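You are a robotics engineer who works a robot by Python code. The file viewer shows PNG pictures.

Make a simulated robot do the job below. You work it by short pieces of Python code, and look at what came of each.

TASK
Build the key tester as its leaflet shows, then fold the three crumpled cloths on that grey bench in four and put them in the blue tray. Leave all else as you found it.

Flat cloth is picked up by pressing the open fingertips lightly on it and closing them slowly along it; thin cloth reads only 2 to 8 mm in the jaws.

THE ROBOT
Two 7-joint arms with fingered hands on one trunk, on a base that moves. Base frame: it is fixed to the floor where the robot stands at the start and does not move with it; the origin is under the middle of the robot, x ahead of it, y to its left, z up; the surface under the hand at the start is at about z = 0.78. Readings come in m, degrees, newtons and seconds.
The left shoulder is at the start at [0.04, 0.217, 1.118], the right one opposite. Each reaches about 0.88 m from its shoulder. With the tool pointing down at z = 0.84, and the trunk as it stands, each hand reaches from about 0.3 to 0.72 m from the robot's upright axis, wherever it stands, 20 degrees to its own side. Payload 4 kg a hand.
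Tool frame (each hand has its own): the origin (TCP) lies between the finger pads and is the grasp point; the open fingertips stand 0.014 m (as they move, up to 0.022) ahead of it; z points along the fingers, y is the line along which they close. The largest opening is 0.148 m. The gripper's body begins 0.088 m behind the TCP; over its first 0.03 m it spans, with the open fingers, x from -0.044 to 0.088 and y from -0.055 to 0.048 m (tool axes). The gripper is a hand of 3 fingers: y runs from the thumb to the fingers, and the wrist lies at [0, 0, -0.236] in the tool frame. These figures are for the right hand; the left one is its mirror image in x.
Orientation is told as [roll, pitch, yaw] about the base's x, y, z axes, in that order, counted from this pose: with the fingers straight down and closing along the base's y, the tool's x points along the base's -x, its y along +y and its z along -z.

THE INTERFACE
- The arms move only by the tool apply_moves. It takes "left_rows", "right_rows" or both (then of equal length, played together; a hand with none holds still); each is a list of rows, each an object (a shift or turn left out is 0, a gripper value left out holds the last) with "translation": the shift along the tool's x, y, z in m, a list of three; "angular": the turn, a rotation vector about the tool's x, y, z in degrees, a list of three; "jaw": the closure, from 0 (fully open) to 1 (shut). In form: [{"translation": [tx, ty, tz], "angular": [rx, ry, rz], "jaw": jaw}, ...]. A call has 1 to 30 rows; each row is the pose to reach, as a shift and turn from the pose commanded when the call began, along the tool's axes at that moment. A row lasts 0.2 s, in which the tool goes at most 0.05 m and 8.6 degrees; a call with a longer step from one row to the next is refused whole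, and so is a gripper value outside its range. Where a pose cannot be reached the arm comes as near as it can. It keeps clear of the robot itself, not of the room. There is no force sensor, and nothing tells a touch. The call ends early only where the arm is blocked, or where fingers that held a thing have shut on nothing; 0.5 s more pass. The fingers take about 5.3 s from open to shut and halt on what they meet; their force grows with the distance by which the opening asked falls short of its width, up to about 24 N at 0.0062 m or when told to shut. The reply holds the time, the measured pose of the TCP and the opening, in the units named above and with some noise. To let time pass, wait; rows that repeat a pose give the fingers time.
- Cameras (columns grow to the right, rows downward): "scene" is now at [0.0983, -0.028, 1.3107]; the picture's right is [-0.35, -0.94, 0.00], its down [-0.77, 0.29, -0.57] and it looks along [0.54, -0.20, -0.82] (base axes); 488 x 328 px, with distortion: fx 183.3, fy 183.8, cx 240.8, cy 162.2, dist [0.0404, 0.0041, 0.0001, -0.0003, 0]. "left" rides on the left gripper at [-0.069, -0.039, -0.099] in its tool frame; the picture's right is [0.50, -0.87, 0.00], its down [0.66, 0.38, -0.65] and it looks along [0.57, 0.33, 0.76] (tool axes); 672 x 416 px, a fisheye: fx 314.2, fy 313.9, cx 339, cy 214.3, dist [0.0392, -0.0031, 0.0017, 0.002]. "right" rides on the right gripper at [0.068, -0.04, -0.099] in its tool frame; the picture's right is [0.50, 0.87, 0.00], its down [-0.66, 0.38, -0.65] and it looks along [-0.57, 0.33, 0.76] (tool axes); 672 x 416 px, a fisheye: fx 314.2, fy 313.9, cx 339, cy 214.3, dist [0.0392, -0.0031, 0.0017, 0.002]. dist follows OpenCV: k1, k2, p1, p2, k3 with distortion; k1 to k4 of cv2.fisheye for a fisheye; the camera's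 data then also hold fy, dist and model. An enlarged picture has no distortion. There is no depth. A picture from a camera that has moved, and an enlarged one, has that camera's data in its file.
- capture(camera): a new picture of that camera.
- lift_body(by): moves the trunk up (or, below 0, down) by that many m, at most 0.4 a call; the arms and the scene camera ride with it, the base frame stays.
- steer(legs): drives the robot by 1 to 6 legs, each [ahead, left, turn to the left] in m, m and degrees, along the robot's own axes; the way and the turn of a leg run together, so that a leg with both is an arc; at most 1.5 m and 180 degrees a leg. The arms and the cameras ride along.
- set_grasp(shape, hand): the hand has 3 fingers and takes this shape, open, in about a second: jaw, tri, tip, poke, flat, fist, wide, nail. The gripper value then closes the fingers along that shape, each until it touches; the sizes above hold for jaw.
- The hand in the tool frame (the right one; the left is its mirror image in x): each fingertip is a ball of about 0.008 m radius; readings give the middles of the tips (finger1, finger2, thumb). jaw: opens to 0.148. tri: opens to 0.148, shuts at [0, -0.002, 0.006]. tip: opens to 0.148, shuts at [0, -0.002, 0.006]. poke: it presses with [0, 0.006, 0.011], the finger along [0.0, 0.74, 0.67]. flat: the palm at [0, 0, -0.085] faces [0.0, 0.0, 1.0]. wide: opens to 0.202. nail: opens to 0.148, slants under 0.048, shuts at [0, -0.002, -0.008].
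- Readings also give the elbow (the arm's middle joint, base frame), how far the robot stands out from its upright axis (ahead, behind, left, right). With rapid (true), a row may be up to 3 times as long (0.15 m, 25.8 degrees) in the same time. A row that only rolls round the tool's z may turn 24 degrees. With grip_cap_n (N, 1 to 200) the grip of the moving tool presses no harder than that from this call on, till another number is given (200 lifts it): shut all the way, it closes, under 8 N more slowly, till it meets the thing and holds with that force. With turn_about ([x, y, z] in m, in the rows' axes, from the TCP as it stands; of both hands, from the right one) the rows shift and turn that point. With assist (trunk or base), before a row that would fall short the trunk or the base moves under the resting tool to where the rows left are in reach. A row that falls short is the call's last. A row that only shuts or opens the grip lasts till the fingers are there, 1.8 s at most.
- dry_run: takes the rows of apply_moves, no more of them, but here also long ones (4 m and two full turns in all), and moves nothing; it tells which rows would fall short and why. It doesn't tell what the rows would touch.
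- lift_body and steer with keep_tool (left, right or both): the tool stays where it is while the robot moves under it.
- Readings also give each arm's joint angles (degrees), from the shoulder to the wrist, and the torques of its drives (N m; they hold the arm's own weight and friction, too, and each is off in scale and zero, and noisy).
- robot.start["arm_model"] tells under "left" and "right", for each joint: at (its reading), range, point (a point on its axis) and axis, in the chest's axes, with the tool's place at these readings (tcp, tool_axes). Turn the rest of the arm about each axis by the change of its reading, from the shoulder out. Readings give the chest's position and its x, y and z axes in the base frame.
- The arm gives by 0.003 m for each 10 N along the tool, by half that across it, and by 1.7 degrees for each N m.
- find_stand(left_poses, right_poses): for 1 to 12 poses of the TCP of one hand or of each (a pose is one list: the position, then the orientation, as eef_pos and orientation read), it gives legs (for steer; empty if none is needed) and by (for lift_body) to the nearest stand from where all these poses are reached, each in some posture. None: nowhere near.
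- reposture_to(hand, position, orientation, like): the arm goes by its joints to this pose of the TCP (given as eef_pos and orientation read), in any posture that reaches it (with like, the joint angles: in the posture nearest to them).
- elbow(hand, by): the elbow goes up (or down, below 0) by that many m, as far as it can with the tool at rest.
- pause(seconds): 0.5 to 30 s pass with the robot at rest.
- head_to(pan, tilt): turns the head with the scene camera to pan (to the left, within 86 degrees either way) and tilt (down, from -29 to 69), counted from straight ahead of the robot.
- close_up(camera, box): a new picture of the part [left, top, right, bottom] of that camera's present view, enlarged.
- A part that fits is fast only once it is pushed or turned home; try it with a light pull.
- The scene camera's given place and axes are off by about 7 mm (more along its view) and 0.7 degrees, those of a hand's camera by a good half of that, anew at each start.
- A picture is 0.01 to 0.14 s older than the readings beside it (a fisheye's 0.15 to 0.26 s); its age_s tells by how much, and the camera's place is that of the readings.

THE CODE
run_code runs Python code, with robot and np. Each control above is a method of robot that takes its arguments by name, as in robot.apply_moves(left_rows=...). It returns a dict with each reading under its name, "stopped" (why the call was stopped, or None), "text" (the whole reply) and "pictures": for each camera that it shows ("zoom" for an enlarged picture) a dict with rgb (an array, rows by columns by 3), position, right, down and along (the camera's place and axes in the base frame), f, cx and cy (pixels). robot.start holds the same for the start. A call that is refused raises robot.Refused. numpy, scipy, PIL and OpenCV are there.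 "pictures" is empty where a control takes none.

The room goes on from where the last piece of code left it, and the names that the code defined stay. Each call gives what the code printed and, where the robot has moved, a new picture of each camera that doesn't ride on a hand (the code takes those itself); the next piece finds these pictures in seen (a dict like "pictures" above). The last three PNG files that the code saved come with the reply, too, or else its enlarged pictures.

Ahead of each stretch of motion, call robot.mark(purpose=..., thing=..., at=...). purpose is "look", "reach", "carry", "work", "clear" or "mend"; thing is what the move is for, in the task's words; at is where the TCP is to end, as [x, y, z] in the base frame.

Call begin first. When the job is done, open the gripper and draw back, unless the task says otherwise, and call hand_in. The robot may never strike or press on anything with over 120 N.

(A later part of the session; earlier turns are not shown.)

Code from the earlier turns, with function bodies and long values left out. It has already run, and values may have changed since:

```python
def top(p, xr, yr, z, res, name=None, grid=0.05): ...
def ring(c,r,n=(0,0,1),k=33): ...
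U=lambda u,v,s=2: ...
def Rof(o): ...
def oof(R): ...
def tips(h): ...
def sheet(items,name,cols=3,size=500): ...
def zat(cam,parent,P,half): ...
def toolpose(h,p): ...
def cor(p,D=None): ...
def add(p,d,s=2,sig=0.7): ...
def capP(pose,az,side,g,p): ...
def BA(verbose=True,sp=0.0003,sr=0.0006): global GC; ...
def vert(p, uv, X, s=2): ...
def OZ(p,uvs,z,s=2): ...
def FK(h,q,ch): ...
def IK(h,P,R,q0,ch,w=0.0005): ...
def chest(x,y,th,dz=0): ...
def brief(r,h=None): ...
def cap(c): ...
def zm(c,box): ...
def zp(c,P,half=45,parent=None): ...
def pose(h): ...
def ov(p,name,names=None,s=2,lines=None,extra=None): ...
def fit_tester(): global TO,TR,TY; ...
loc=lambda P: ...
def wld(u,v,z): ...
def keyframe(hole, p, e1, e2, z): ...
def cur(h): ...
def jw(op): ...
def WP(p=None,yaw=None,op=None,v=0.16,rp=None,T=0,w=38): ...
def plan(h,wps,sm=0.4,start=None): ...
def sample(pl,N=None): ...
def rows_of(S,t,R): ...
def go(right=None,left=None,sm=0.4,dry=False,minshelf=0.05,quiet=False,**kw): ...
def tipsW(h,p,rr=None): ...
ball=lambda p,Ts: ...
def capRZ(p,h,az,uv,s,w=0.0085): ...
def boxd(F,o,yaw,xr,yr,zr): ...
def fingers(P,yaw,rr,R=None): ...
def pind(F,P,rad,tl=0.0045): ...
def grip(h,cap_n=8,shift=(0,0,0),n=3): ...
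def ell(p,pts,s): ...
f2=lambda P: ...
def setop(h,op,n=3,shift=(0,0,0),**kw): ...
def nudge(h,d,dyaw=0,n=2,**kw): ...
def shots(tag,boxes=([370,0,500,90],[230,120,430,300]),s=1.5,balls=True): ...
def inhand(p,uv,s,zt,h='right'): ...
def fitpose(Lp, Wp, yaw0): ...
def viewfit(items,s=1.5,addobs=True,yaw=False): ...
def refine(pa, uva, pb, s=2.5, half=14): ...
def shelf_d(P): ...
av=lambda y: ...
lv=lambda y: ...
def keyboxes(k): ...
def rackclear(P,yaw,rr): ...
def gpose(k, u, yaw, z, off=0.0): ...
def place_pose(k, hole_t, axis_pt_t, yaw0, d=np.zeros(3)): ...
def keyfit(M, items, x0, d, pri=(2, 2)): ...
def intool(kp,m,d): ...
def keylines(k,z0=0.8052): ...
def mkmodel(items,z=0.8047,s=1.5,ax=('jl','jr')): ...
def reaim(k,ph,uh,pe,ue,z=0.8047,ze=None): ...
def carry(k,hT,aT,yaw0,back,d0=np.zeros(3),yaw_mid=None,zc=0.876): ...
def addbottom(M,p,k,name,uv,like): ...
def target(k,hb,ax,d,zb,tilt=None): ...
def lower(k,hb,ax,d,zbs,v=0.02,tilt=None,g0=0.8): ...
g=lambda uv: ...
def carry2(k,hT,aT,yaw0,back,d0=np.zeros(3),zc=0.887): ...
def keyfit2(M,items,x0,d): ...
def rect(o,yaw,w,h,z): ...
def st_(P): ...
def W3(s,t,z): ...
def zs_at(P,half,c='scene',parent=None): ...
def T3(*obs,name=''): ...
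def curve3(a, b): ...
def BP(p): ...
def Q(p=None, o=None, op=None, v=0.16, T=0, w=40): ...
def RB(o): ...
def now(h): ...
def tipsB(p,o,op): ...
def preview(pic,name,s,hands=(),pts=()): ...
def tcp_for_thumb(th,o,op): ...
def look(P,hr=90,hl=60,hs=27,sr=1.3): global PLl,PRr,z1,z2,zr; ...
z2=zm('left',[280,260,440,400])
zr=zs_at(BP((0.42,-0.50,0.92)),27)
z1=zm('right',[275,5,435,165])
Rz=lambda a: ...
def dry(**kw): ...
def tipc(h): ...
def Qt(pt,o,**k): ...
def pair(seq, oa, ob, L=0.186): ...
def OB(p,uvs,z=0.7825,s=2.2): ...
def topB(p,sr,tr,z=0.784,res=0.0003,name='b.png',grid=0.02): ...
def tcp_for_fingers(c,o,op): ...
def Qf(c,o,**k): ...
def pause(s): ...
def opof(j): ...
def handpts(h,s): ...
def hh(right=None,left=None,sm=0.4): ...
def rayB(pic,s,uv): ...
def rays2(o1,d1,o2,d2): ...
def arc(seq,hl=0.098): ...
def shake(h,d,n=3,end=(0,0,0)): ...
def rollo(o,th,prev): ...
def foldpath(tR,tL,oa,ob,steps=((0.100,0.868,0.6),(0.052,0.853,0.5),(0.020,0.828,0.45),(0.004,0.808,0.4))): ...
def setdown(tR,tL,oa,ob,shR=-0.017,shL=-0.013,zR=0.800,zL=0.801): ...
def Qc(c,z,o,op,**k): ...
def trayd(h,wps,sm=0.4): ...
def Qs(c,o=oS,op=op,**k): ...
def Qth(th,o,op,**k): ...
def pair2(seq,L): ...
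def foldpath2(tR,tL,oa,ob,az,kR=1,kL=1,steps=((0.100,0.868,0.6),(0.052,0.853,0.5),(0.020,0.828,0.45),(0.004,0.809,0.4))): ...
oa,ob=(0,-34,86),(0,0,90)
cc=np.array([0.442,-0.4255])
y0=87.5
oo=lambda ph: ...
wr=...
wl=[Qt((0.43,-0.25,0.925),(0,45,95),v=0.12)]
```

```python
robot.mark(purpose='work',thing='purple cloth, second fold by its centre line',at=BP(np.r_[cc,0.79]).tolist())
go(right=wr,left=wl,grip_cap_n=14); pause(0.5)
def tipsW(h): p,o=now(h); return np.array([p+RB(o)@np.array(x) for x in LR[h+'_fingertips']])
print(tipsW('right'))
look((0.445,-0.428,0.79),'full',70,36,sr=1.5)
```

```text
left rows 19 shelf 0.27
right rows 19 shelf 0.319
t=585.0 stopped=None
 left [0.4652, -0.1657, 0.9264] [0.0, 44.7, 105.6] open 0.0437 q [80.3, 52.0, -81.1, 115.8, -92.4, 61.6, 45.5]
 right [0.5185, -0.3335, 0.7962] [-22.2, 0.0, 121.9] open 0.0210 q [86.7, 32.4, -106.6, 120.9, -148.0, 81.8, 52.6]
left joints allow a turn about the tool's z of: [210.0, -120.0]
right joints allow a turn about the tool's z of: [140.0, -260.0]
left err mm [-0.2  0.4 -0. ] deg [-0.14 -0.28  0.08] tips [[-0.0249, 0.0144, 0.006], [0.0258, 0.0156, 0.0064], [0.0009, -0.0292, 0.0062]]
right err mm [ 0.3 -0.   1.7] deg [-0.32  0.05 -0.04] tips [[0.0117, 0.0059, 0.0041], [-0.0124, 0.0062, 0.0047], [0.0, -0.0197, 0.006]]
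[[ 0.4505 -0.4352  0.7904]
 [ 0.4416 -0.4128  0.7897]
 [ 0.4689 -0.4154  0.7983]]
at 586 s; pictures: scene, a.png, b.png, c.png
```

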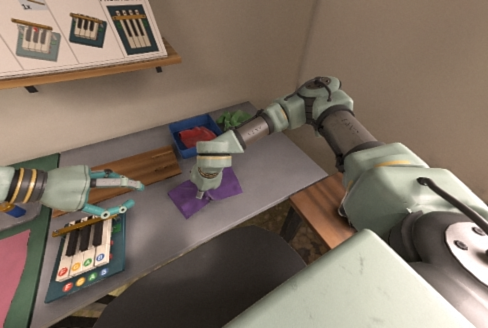

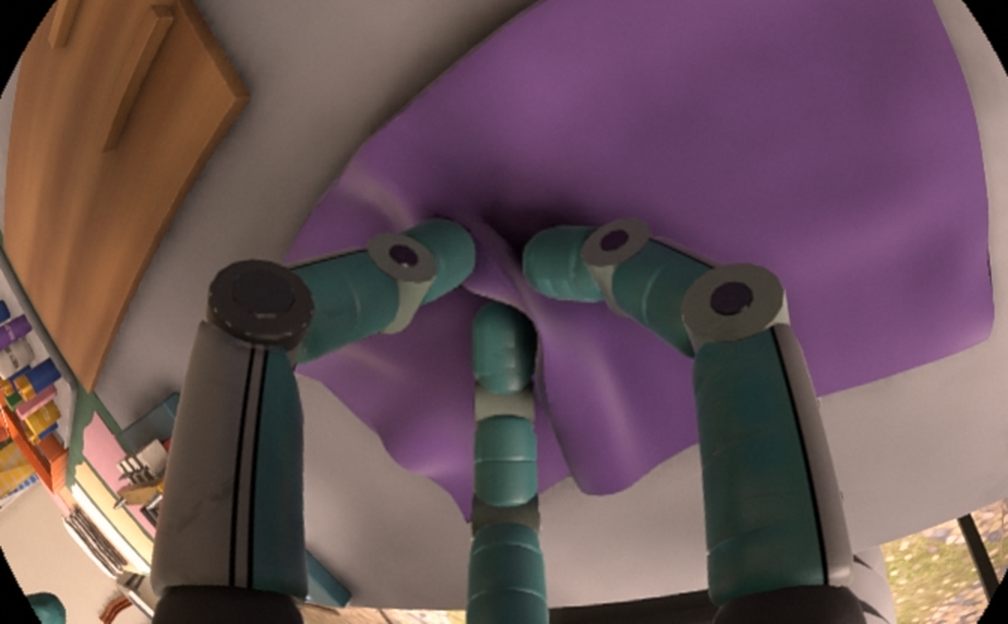

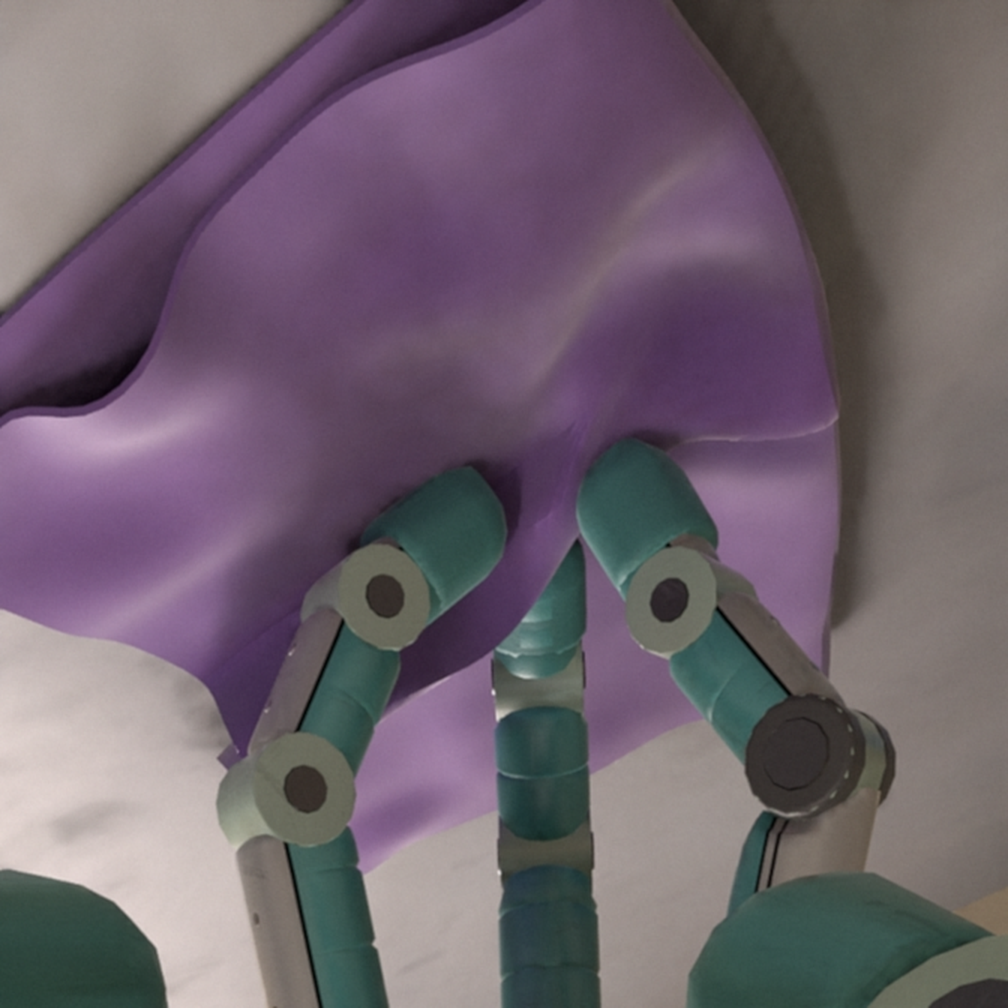

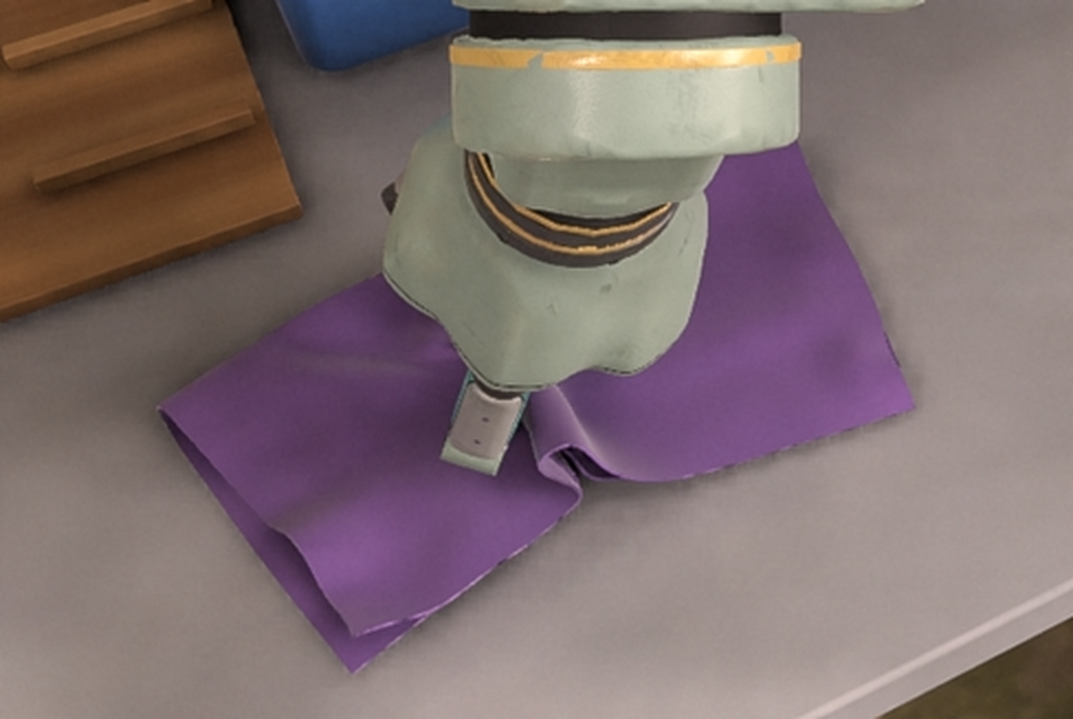

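```python
L_=OB(zr,[(352,672),(160,408)],0.785); R_=OB(zr,[(915,407),(798,142)],0.785); print(L_,R_)
for a in(L_,R_): d=a[1]-a[0]; print('az',np.degrees(np.arctan2(d[1],d[0])))
T3((z1,1.5,(590,492)),(zr,2.2,(556,450)),name='near crest')
T3((z1,1.5,(338,183)),(z2,1.5,(836,418)),name='far crest')
print(OB(z2,[(836,418),(750,438),(670,445)],0.792,1.5))
topB(zr,(0.34,0.55),(-0.59,-0.27),0.785,0.0003,'a.png')
```

```text
[[ 0.3673 -0.3392  0.785 ]
 [ 0.4903 -0.31    0.785 ]] [[ 0.3696 -0.5365  0.785 ]
 [ 0.4956 -0.5541  0.785 ]]
az 13.364998384433889
az -7.9402685913732345
near crest [ 0.3947 -0.4193  0.8117] err mm [0.7 0.7]
far crest [ 0.5005 -0.4077  0.8062] err mm [1.2 1.2]
[[ 0.5064 -0.4368  0.792 ]
 [ 0.4917 -0.4289  0.792 ]
 [ 0.4789 -0.4183  0.792 ]]
at 586 s; pictures: a.png
```

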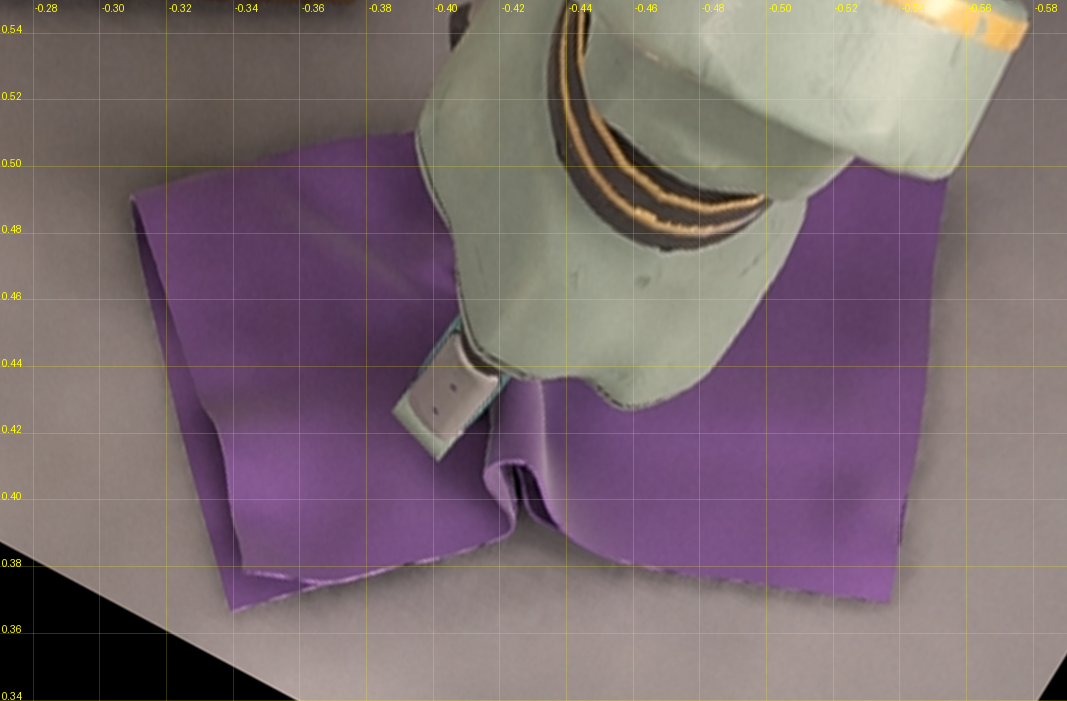

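```python
def Qb(c,o,op,**k): return Q(np.array(c)-RB(o)@np.array([0,0,0.0058]),o,op=op,**k)   # centre of the three fingertip balls
oV=tuple(rollo((-16,0,93),30,63)); print(oV)
cV=np.array([0.448,-0.4275])
w=[Qc(cc+[0.002,0.001],0.806,oo(24),0.030,T=0.6),Qb(np.r_[cV,0.812],oV,0.032,w=42),Qb(np.r_[cV,0.7925],oV,0.030,T=0.7)]
print(dry(right=w)); print(tipsB(np.r_[cV,0.7925]-RB(oV)@np.array([0,0,0.0058]),oV,0.03))
go(right=w); pause(0.5); print(tipsW('right'))
look((0.445,-0.428,0.79),'full',70,36,sr=1.5)
```

```text
(np.float64(-13.946087275016366), np.float64(-7.921642134988715), np.float64(63.97039555965295))
every row is in reach
[[ 0.4295 -0.44    0.787 ]
 [ 0.4468 -0.4045  0.7925]
 [ 0.4677 -0.438   0.798 ]]
right rows 15 shelf 0.308
t=589.1 stopped=None
 right [0.5153, -0.3396, 0.7989] [-13.8, -7.5, 74.3] open 0.0306 q [81.6, 29.3, -97.1, 116.7, -148.1, 99.5, 87.1]
right joints allow a turn about the tool's z of: [100.0, -300.0]
right err mm [-0.6 -0.7  0.7] deg [ 0.07  0.35 -0.12] tips [[0.0181, 0.0085, 0.0052], [-0.0202, 0.0112, 0.0063], [-0.0001, -0.0238, 0.0056]]
[[ 0.4322 -0.4402  0.7899]
 [ 0.4469 -0.4049  0.7932]
 [ 0.468  -0.4387  0.7996]]
at 590 s; pictures: scene, a.png, b.png, c.png
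```

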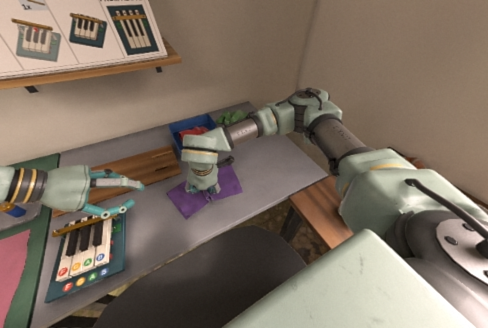

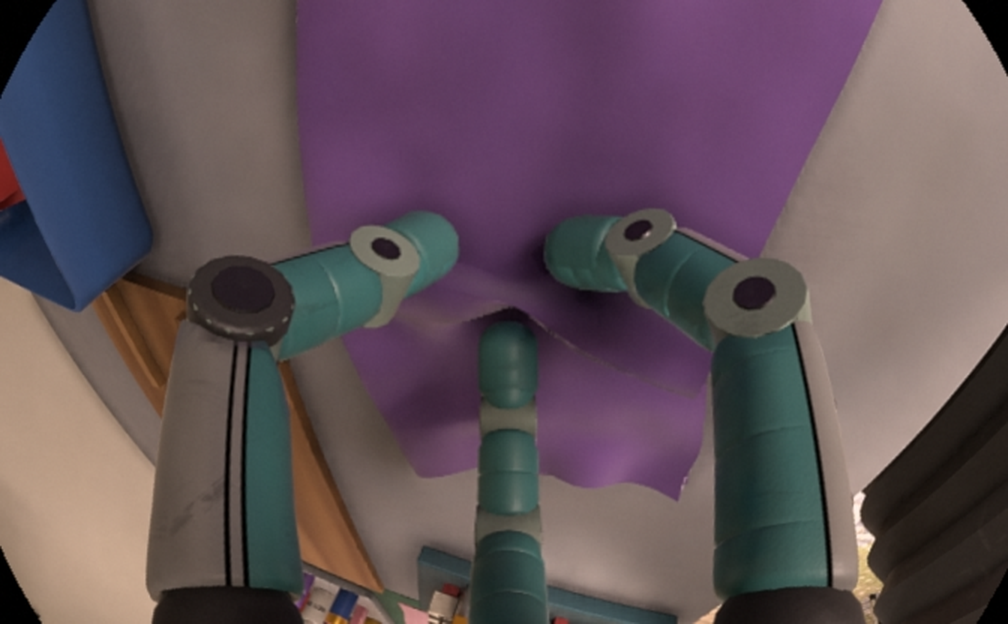

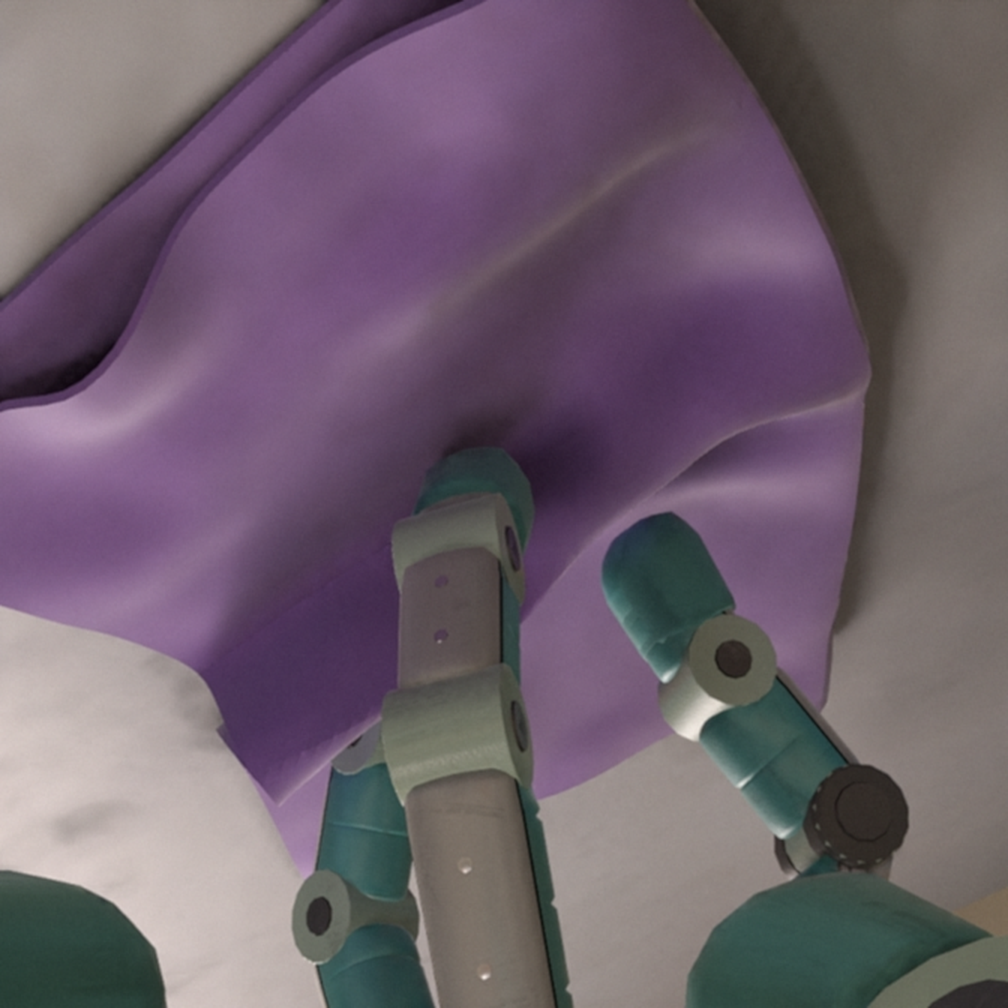

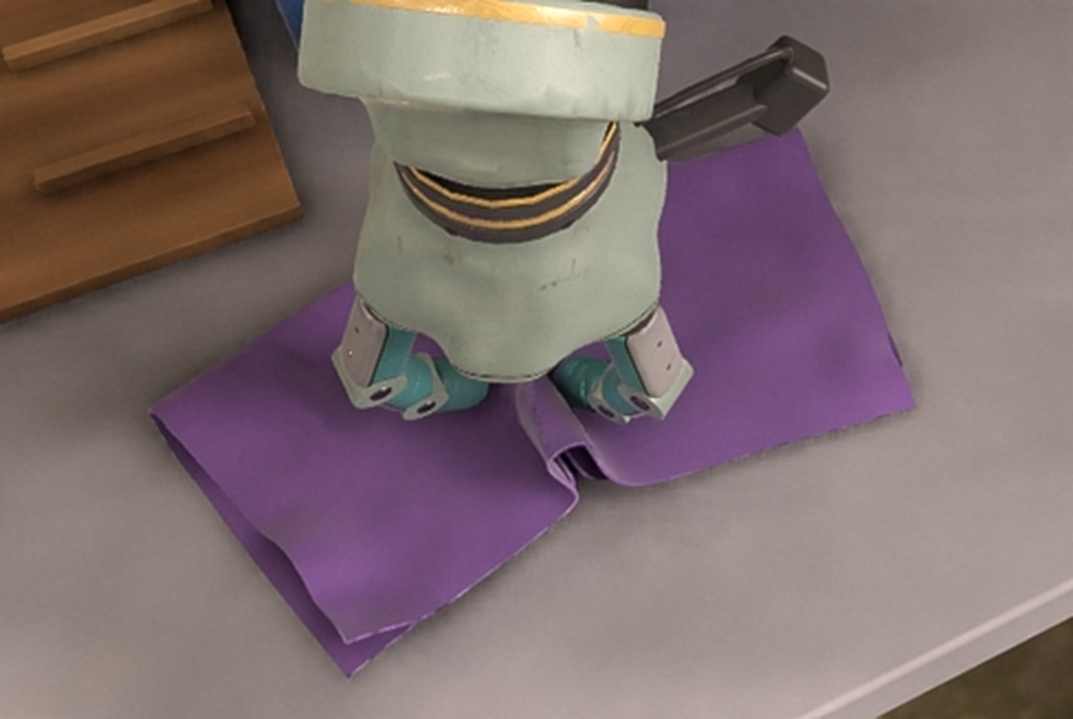

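```python
oV2=tuple(rollo((-12,0,93),30,63))
w=[Qb((0.449,-0.4272,0.7895),oV2,0.028,T=0.4),Qb((0.450,-0.4255,0.7865),oV2,0.0,T=1.5),Q(T=0.5)]
go(right=w,grip_cap_n=16); print(tipsW('right'))
go(right=[Qb((0.45,-0.4255,0.835),oV2,None,v=0.05)]); pause(0.6)
look((0.445,-0.428,0.80),'full',70,32,sr=1.5)
```

```text
right rows 14 shelf 0.294
t=593.5 stopped=None
 right [0.5175, -0.3365, 0.7928] [-10.3, -6.3, 74.2] open 0.0141 q [80.8, 28.8, -95.9, 112.7, -143.7, 98.3, 83.5]
right joints allow a turn about the tool's z of: [110.0, -290.0]
right err mm [-0.5 -0.2  0.6] deg [-0.01 -0.35  0.19] tips [[0.0066, 0.0004, 0.0021], [-0.0103, 0.0034, 0.0029], [0.0, -0.0092, 0.0034]]
[[ 0.4454 -0.4312  0.79  ]
 [ 0.4504 -0.4148  0.7906]
 [ 0.457  -0.4296  0.7912]]
right rows 7 shelf 0.286
t=595.7 stopped=None
 right [0.5186, -0.3363, 0.8366] [-10.2, -5.5, 74.2] open 0.0133 q [86.9, 28.6, -95.1, 114.0, -138.4, 101.2, 82.5]
right joints allow a turn about the tool's z of: [110.0, -280.0]
right err mm [ 0.6  0.1 -4.1] deg [0.11 0.42 0.15] tips [[0.0058, 0.0005, 0.0021], [-0.0103, 0.0034, 0.0029], [0.0, -0.0092, 0.0034]]
at 596 s; pictures: scene, a.png, b.png, c.png
```

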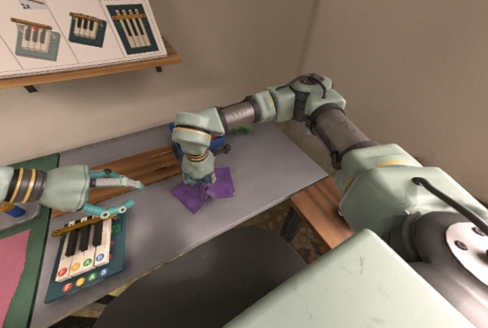

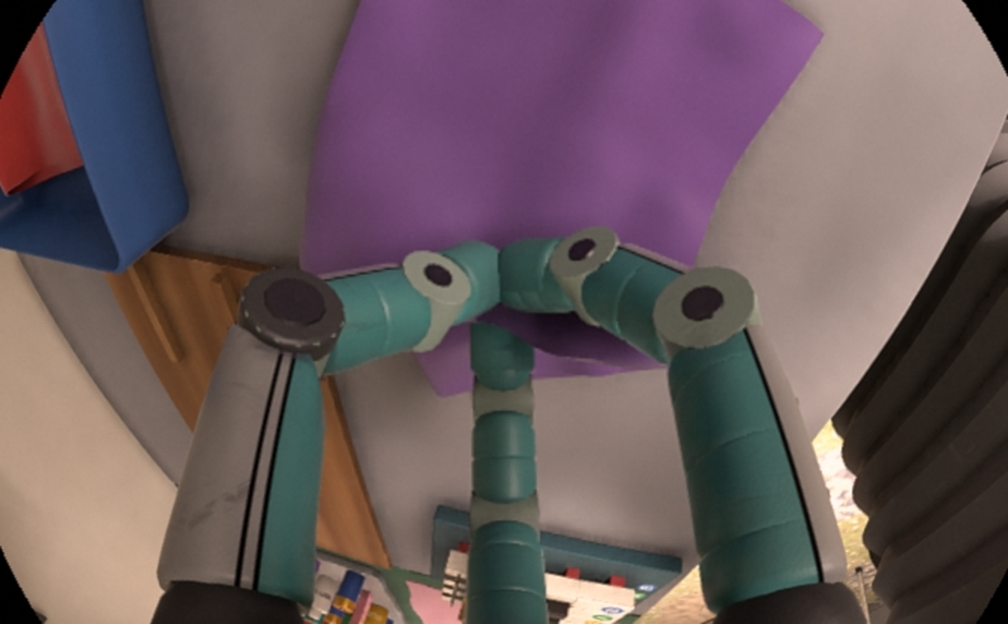

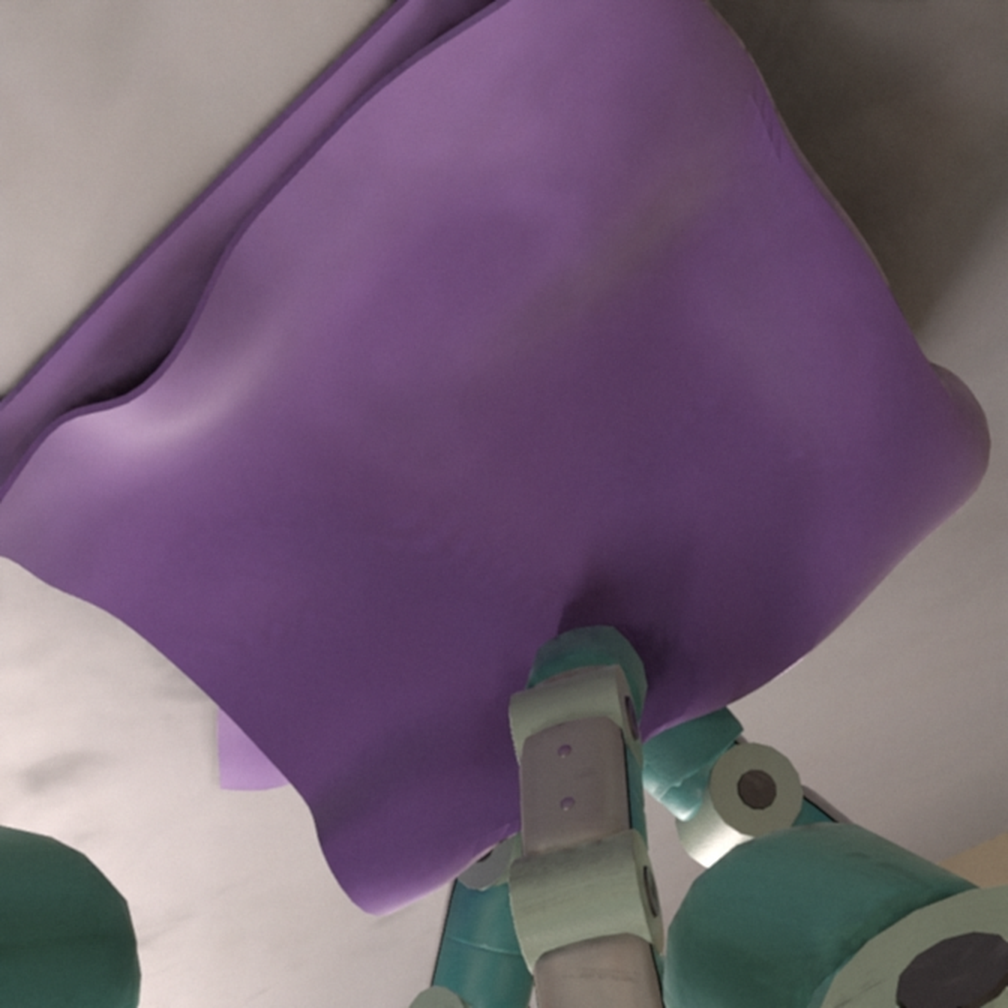

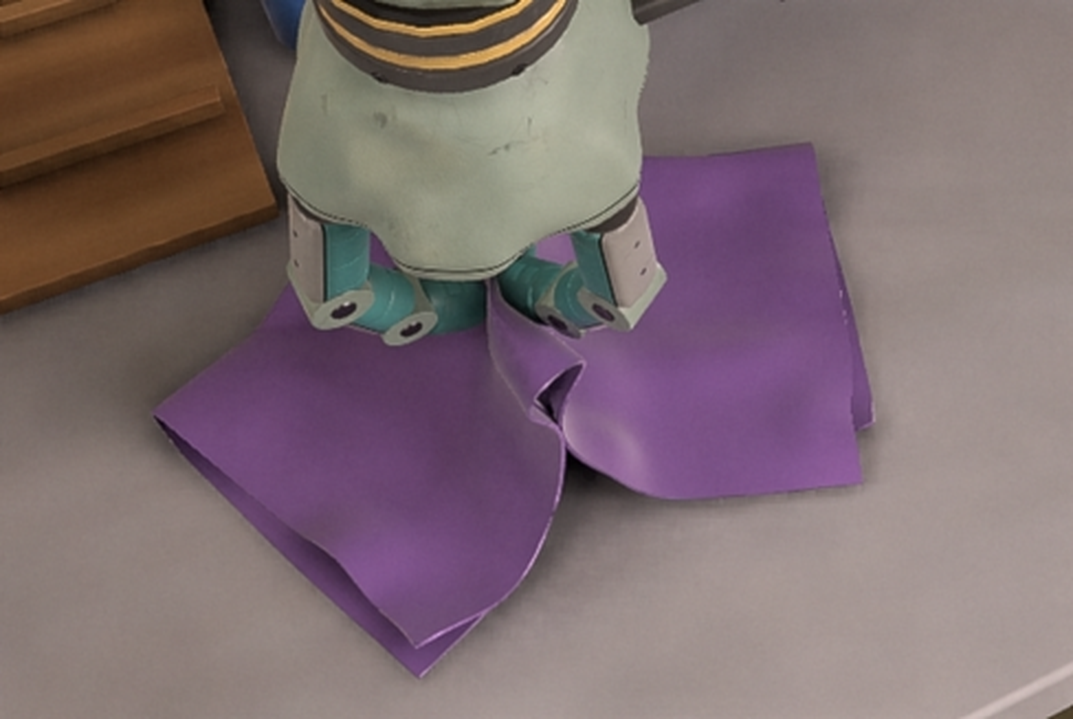

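```python
oV3=tuple(rollo((-20,0,93),30,63))
go(right=[Qb((0.455,-0.425,0.94),oV3,None,v=0.08)]); pause(1.2)
look((0.455,-0.425,0.88),'full','full',36)
```

```text
right rows 9 shelf 0.285
t=598.5 stopped=None
 right [0.5217, -0.3357, 0.9454] [-17.3, -9.9, 75.1] open 0.0133 q [98.5, 30.0, -90.2, 120.5, -136.1, 107.8, 83.4]
right joints allow a turn about the tool's z of: [110.0, -280.0]
right err mm [-0.3 -0.4  0.1] deg [ 0.05 -0.06  0.1 ] tips [[0.0058, 0.0005, 0.0021], [-0.0103, 0.0034, 0.0029], [0.0, -0.0092, 0.0034]]
at 600 s; pictures: scene, a.png, b.png, c.png
```

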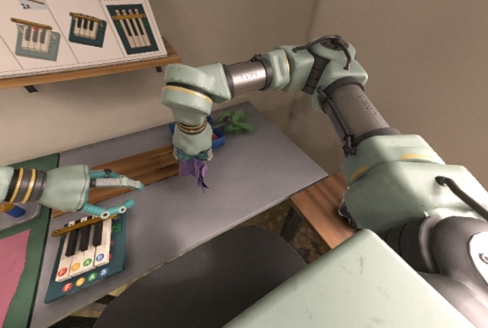

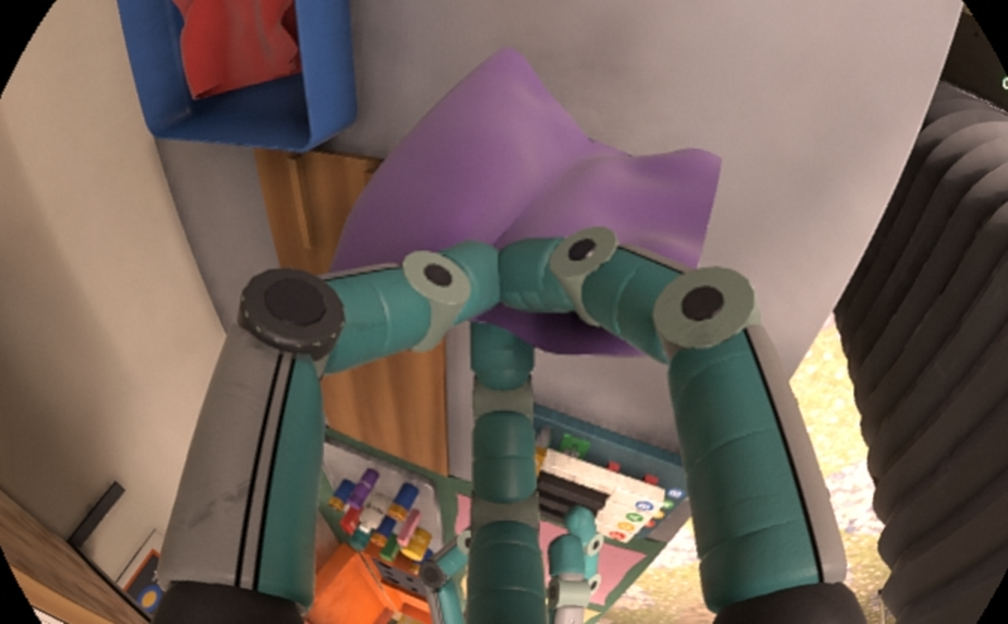

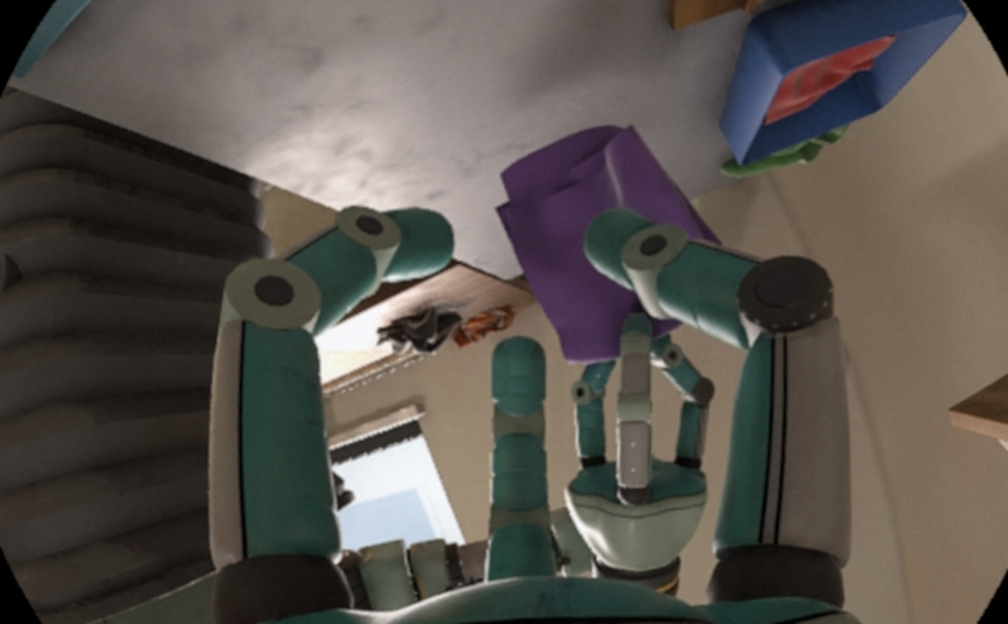

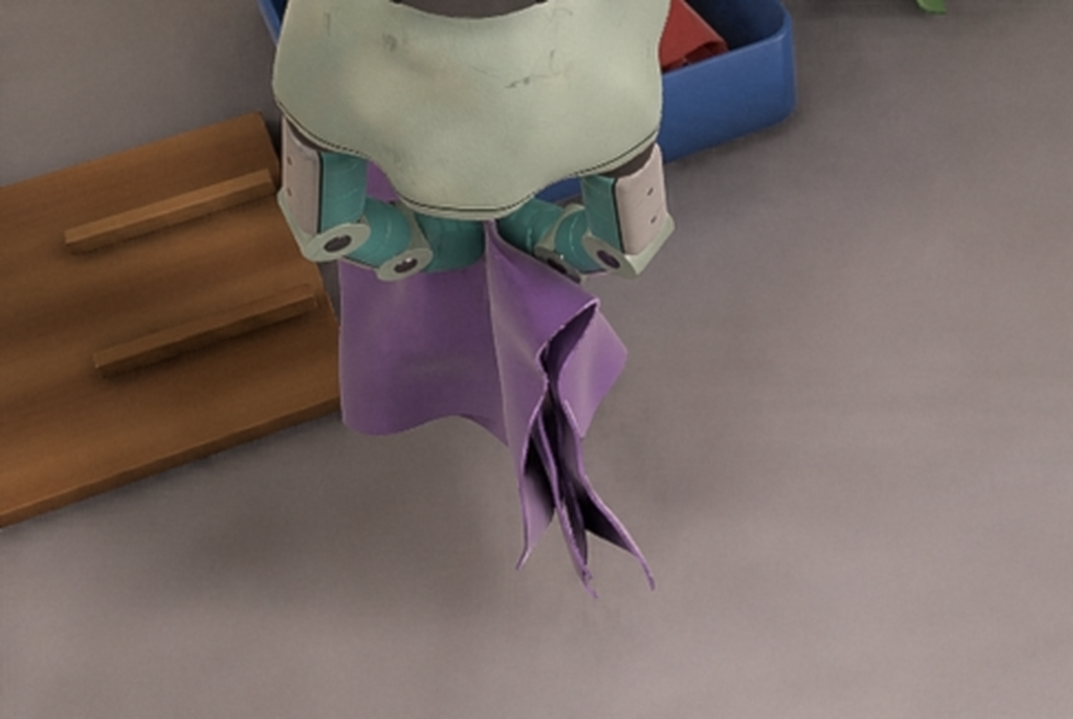

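```python
z1f,z2f,zrf=z1,z2,zr
print('right fold end'); T3((z1f,1.5,(510,50)),(zrf,2.2,(627,350)))
print('left fold end'); T3((z2f,1.5,(632,126)),(zrf,2.2,(345,425)))
print('corners'); T3((z2f,1.5,(497,208)),(zrf,2.2,(517,570))); T3((z2f,1.5,(501,174)),(zrf,2.2,(595,597))); T3((z1f,1.5,(720,158)),(zrf,2.2,(653,588)))
print('spine near'); T3((z2f,1.5,(567,359)),(zrf,2.2,(597,300)))
look((0.46,-0.425,0.88),0,95,0,sr=1.5)
```

```text
right fold end
 [ 0.5003 -0.4645  0.8162] err mm [0.5 0.5]
left fold end
 [ 0.4964 -0.3671  0.8397] err mm [2.5 2.5]
corners
 [ 0.4074 -0.3966  0.8426] err mm [2.6 2.6]
 [ 0.4125 -0.4188  0.8101] err mm [0.5 0.5]
 [ 0.397  -0.4346  0.8239] err mm [0.1 0.1]
spine near
 [ 0.406  -0.4382  0.9454] err mm [3. 3.]
at 600 s; pictures: b.png
```

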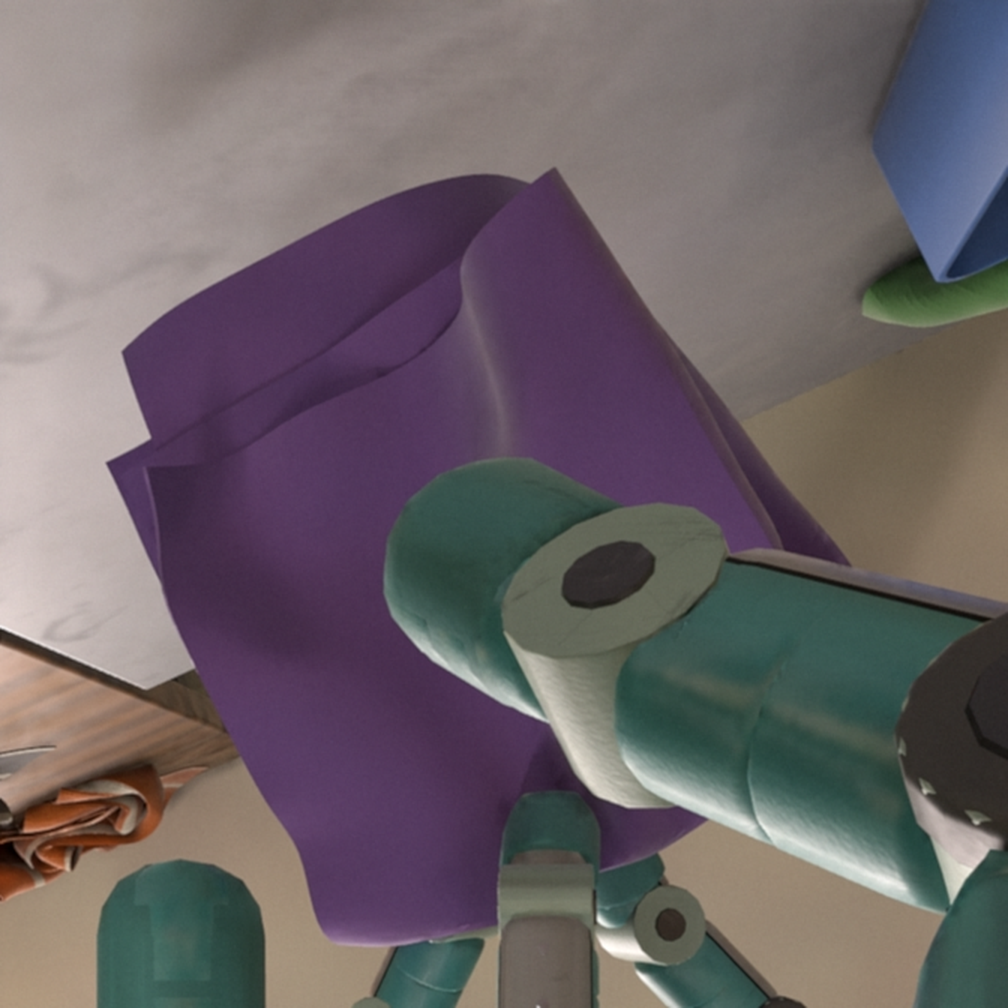

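```python
def oV_(tilt,az=90,p=0): return tuple(rollo((tilt,p,az),30,63))
sT=0.702
wT=[Qb((0.56,-0.36,0.945),oV_(-25,91),None,v=0.16),Qb((sT,-0.337,0.94),oV_(-27),None,v=0.14),Qb((sT,-0.39,0.925),oV_(-27),None,T=0.7),Qb((sT,-0.45,0.895),oV_(-27),None,T=0.8),Qb((sT,-0.50,0.865),oV_(-25,90,-4),None,T=0.7),Qb((sT,-0.525,0.848),oV_(-24,90,-5),None,T=0.5)]
wE=[Qb((sT,-0.537,0.83),oV_(-22,90,-4),None,T=0.5),Qb((sT,-0.545,0.834),oV_(-22,90,-4),0.034,T=1.3),Qb((sT-0.004,-0.555,0.865),oV_(-22,90,-4),0.034,T=0.5)]
print(dry(right=wT+wE),hh(wT,None).min()); print(trayd('right',wT+wE)); r=go(right=wT+wE,dry=True,minshelf=0.04)
```

```text
every row is in reach 91
[175 161 143 130 121 112 108 109 110 108 101  92  85  78  73  69  67  67  67  61  54  49  44  38  31  25  22  20  18  16  14  12  12  17  21  23]
right rows 36 shelf 0.086
every row is in reach
right fingertips at the last pose, as now bent (base frame): [[0.783, -0.425, 0.868], [0.785, -0.409, 0.869], [0.794, -0.423, 0.871]]
at 600 s; pictures: scene
```

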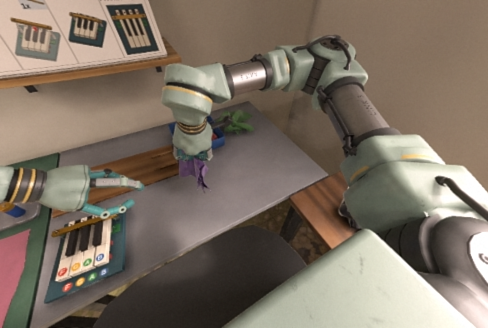

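```python
wT[0]=Qb((0.545,-0.347,0.945),oV_(-25,91),None,v=0.16)
print(hh(wT,None).min())
robot.mark(purpose='carry',thing='folded purple cloth into the blue tray',at=BP((sT,-0.537,0.83)).tolist())
go(right=wT); pause(0.5)
look((0.71,-0.47,0.81),'full',75,30,sr=1.5)
```

```text
84
right rows 25 shelf 0.086
t=605.9 stopped=None
 right [0.7829, -0.3897, 0.8534] [-18.8, -16.4, 71.9] open 0.0133 q [83.8, 25.5, -86.2, 60.9, -128.4, 77.5, 47.6]
right joints allow a turn about the tool's z of: [140.0, -220.0]
right err mm [ 0.1 -0.6  0.2] deg [-0.27 -0.31 -0.19] tips [[0.0058, 0.0005, 0.0021], [-0.0103, 0.0034, 0.0029], [0.0, -0.0092, 0.0034]]
at 606 s; pictures: scene, a.png, b.png, c.png
```

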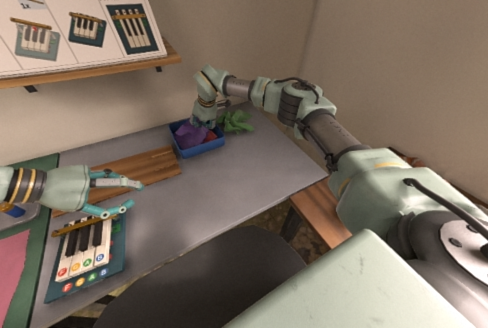

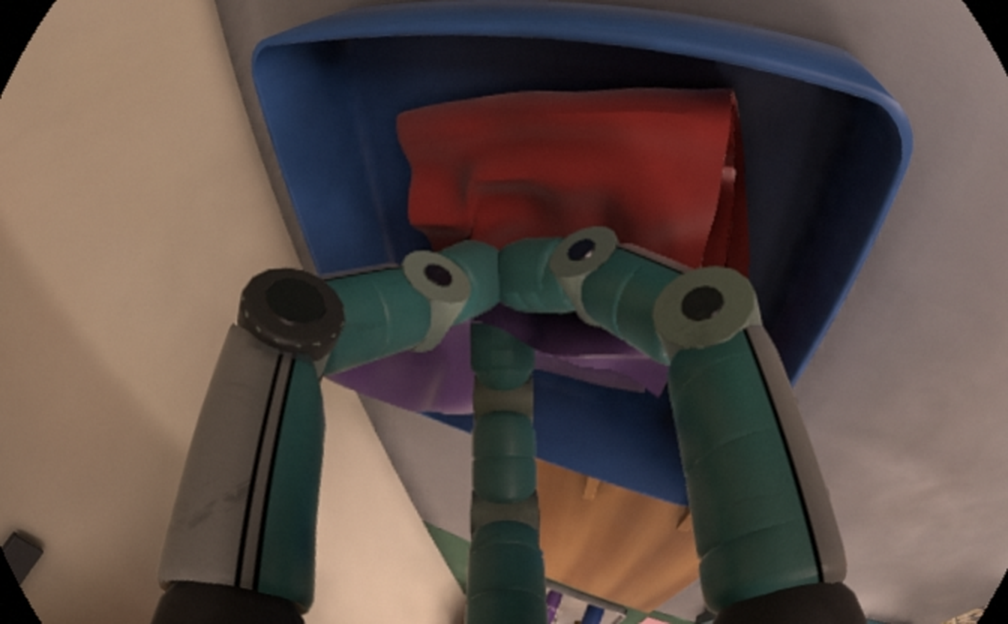

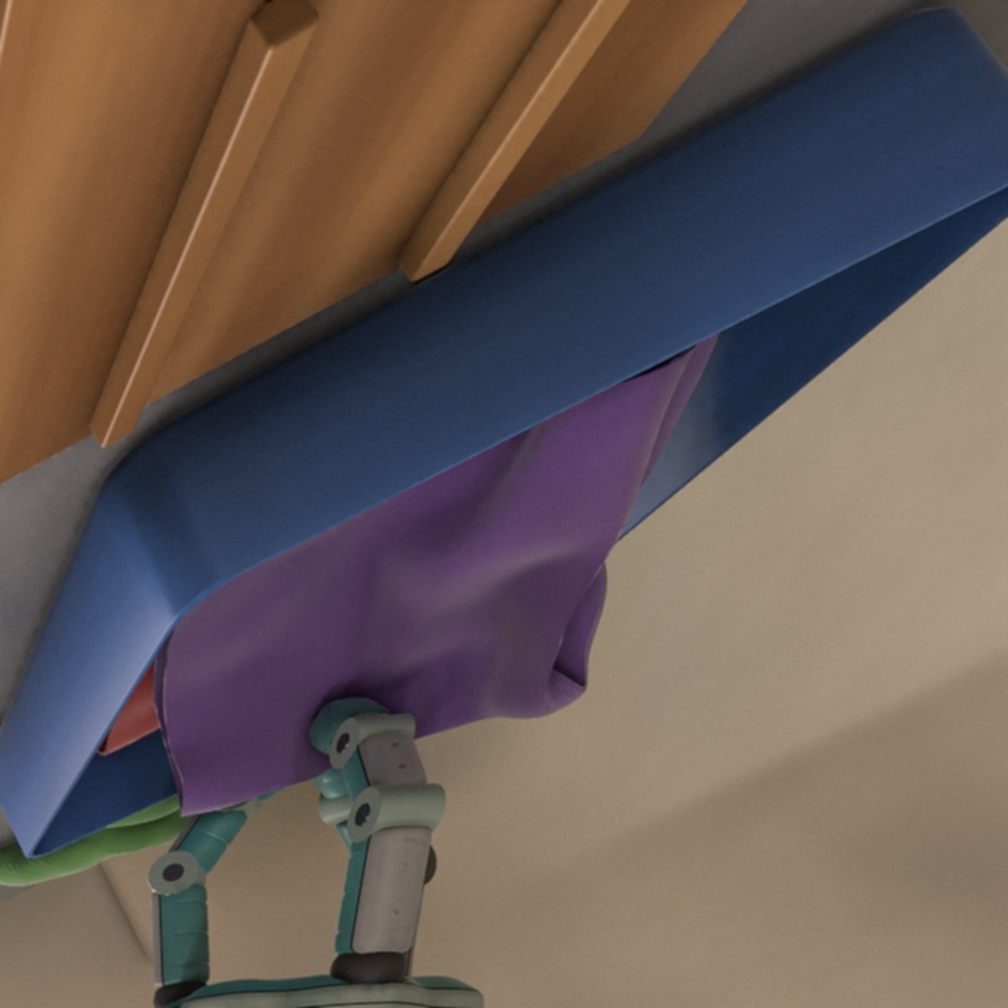

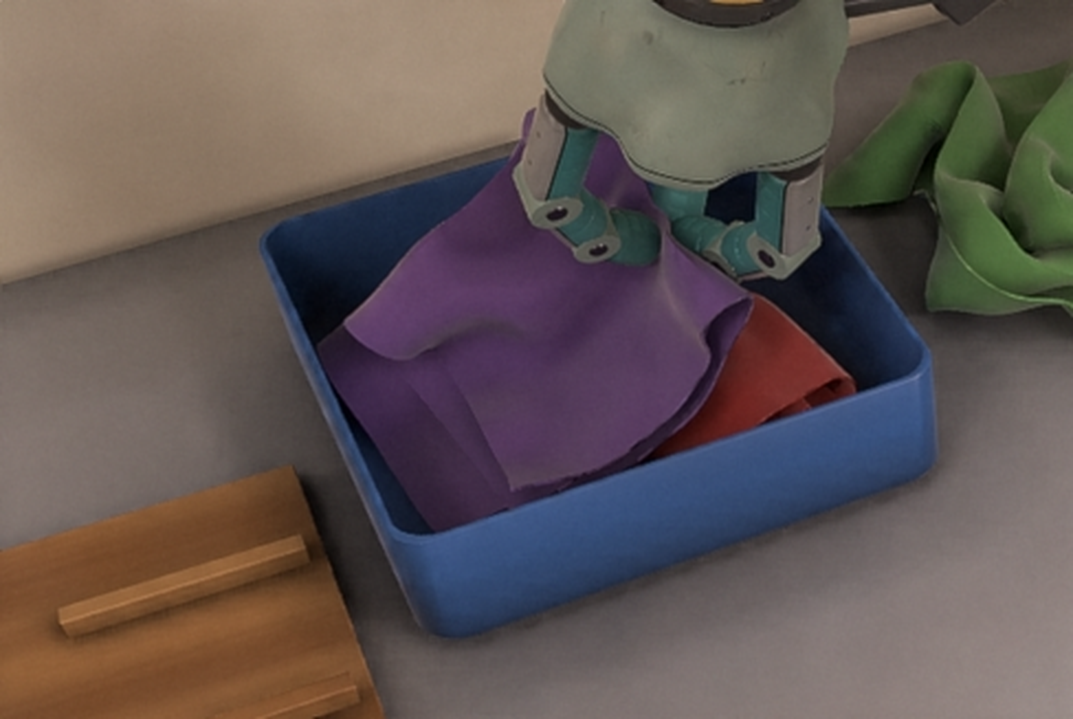

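```python
oE=oV_(-22,90,-4)
wE=[Qb((sT,-0.533,0.828),oE,None,T=0.6),Qb((sT,-0.543,0.833),oE,0.034,T=1.3),Qb((sT-0.004,-0.556,0.862),oE,0.034,T=0.5),Qb((0.685,-0.56,0.915),oE,0.038,T=0.6)]
print(trayd('right',wE))
go(right=wE); pause(0.7)
look((0.71,-0.485,0.805),120,0,28,sr=1.5); topB(z1,(0.61,0.81),(-0.595,-0.395),0.808,0.00025,'b.png')
```

```text
[40 36 31 27 25 23 21 19 16 14 12 15 22 35 51 63 68]
right rows 17 shelf 0.096
t=610.2 stopped=None
 right [0.7731, -0.4269, 0.9201] [-17.0, -14.2, 71.9] open 0.0359 q [91.5, 29.9, -87.8, 64.1, -124.8, 86.7, 41.0]
right joints allow a turn about the tool's z of: [150.0, -210.0]
right err mm [ 0.4 -0.5 -0.3] deg [0.2  0.08 0.04] tips [[0.0221, 0.0128, 0.0058], [-0.0227, 0.0135, 0.0061], [-0.0001, -0.0281, 0.006]]
at 611 s; pictures: scene, a.png, c.png, b.png
```

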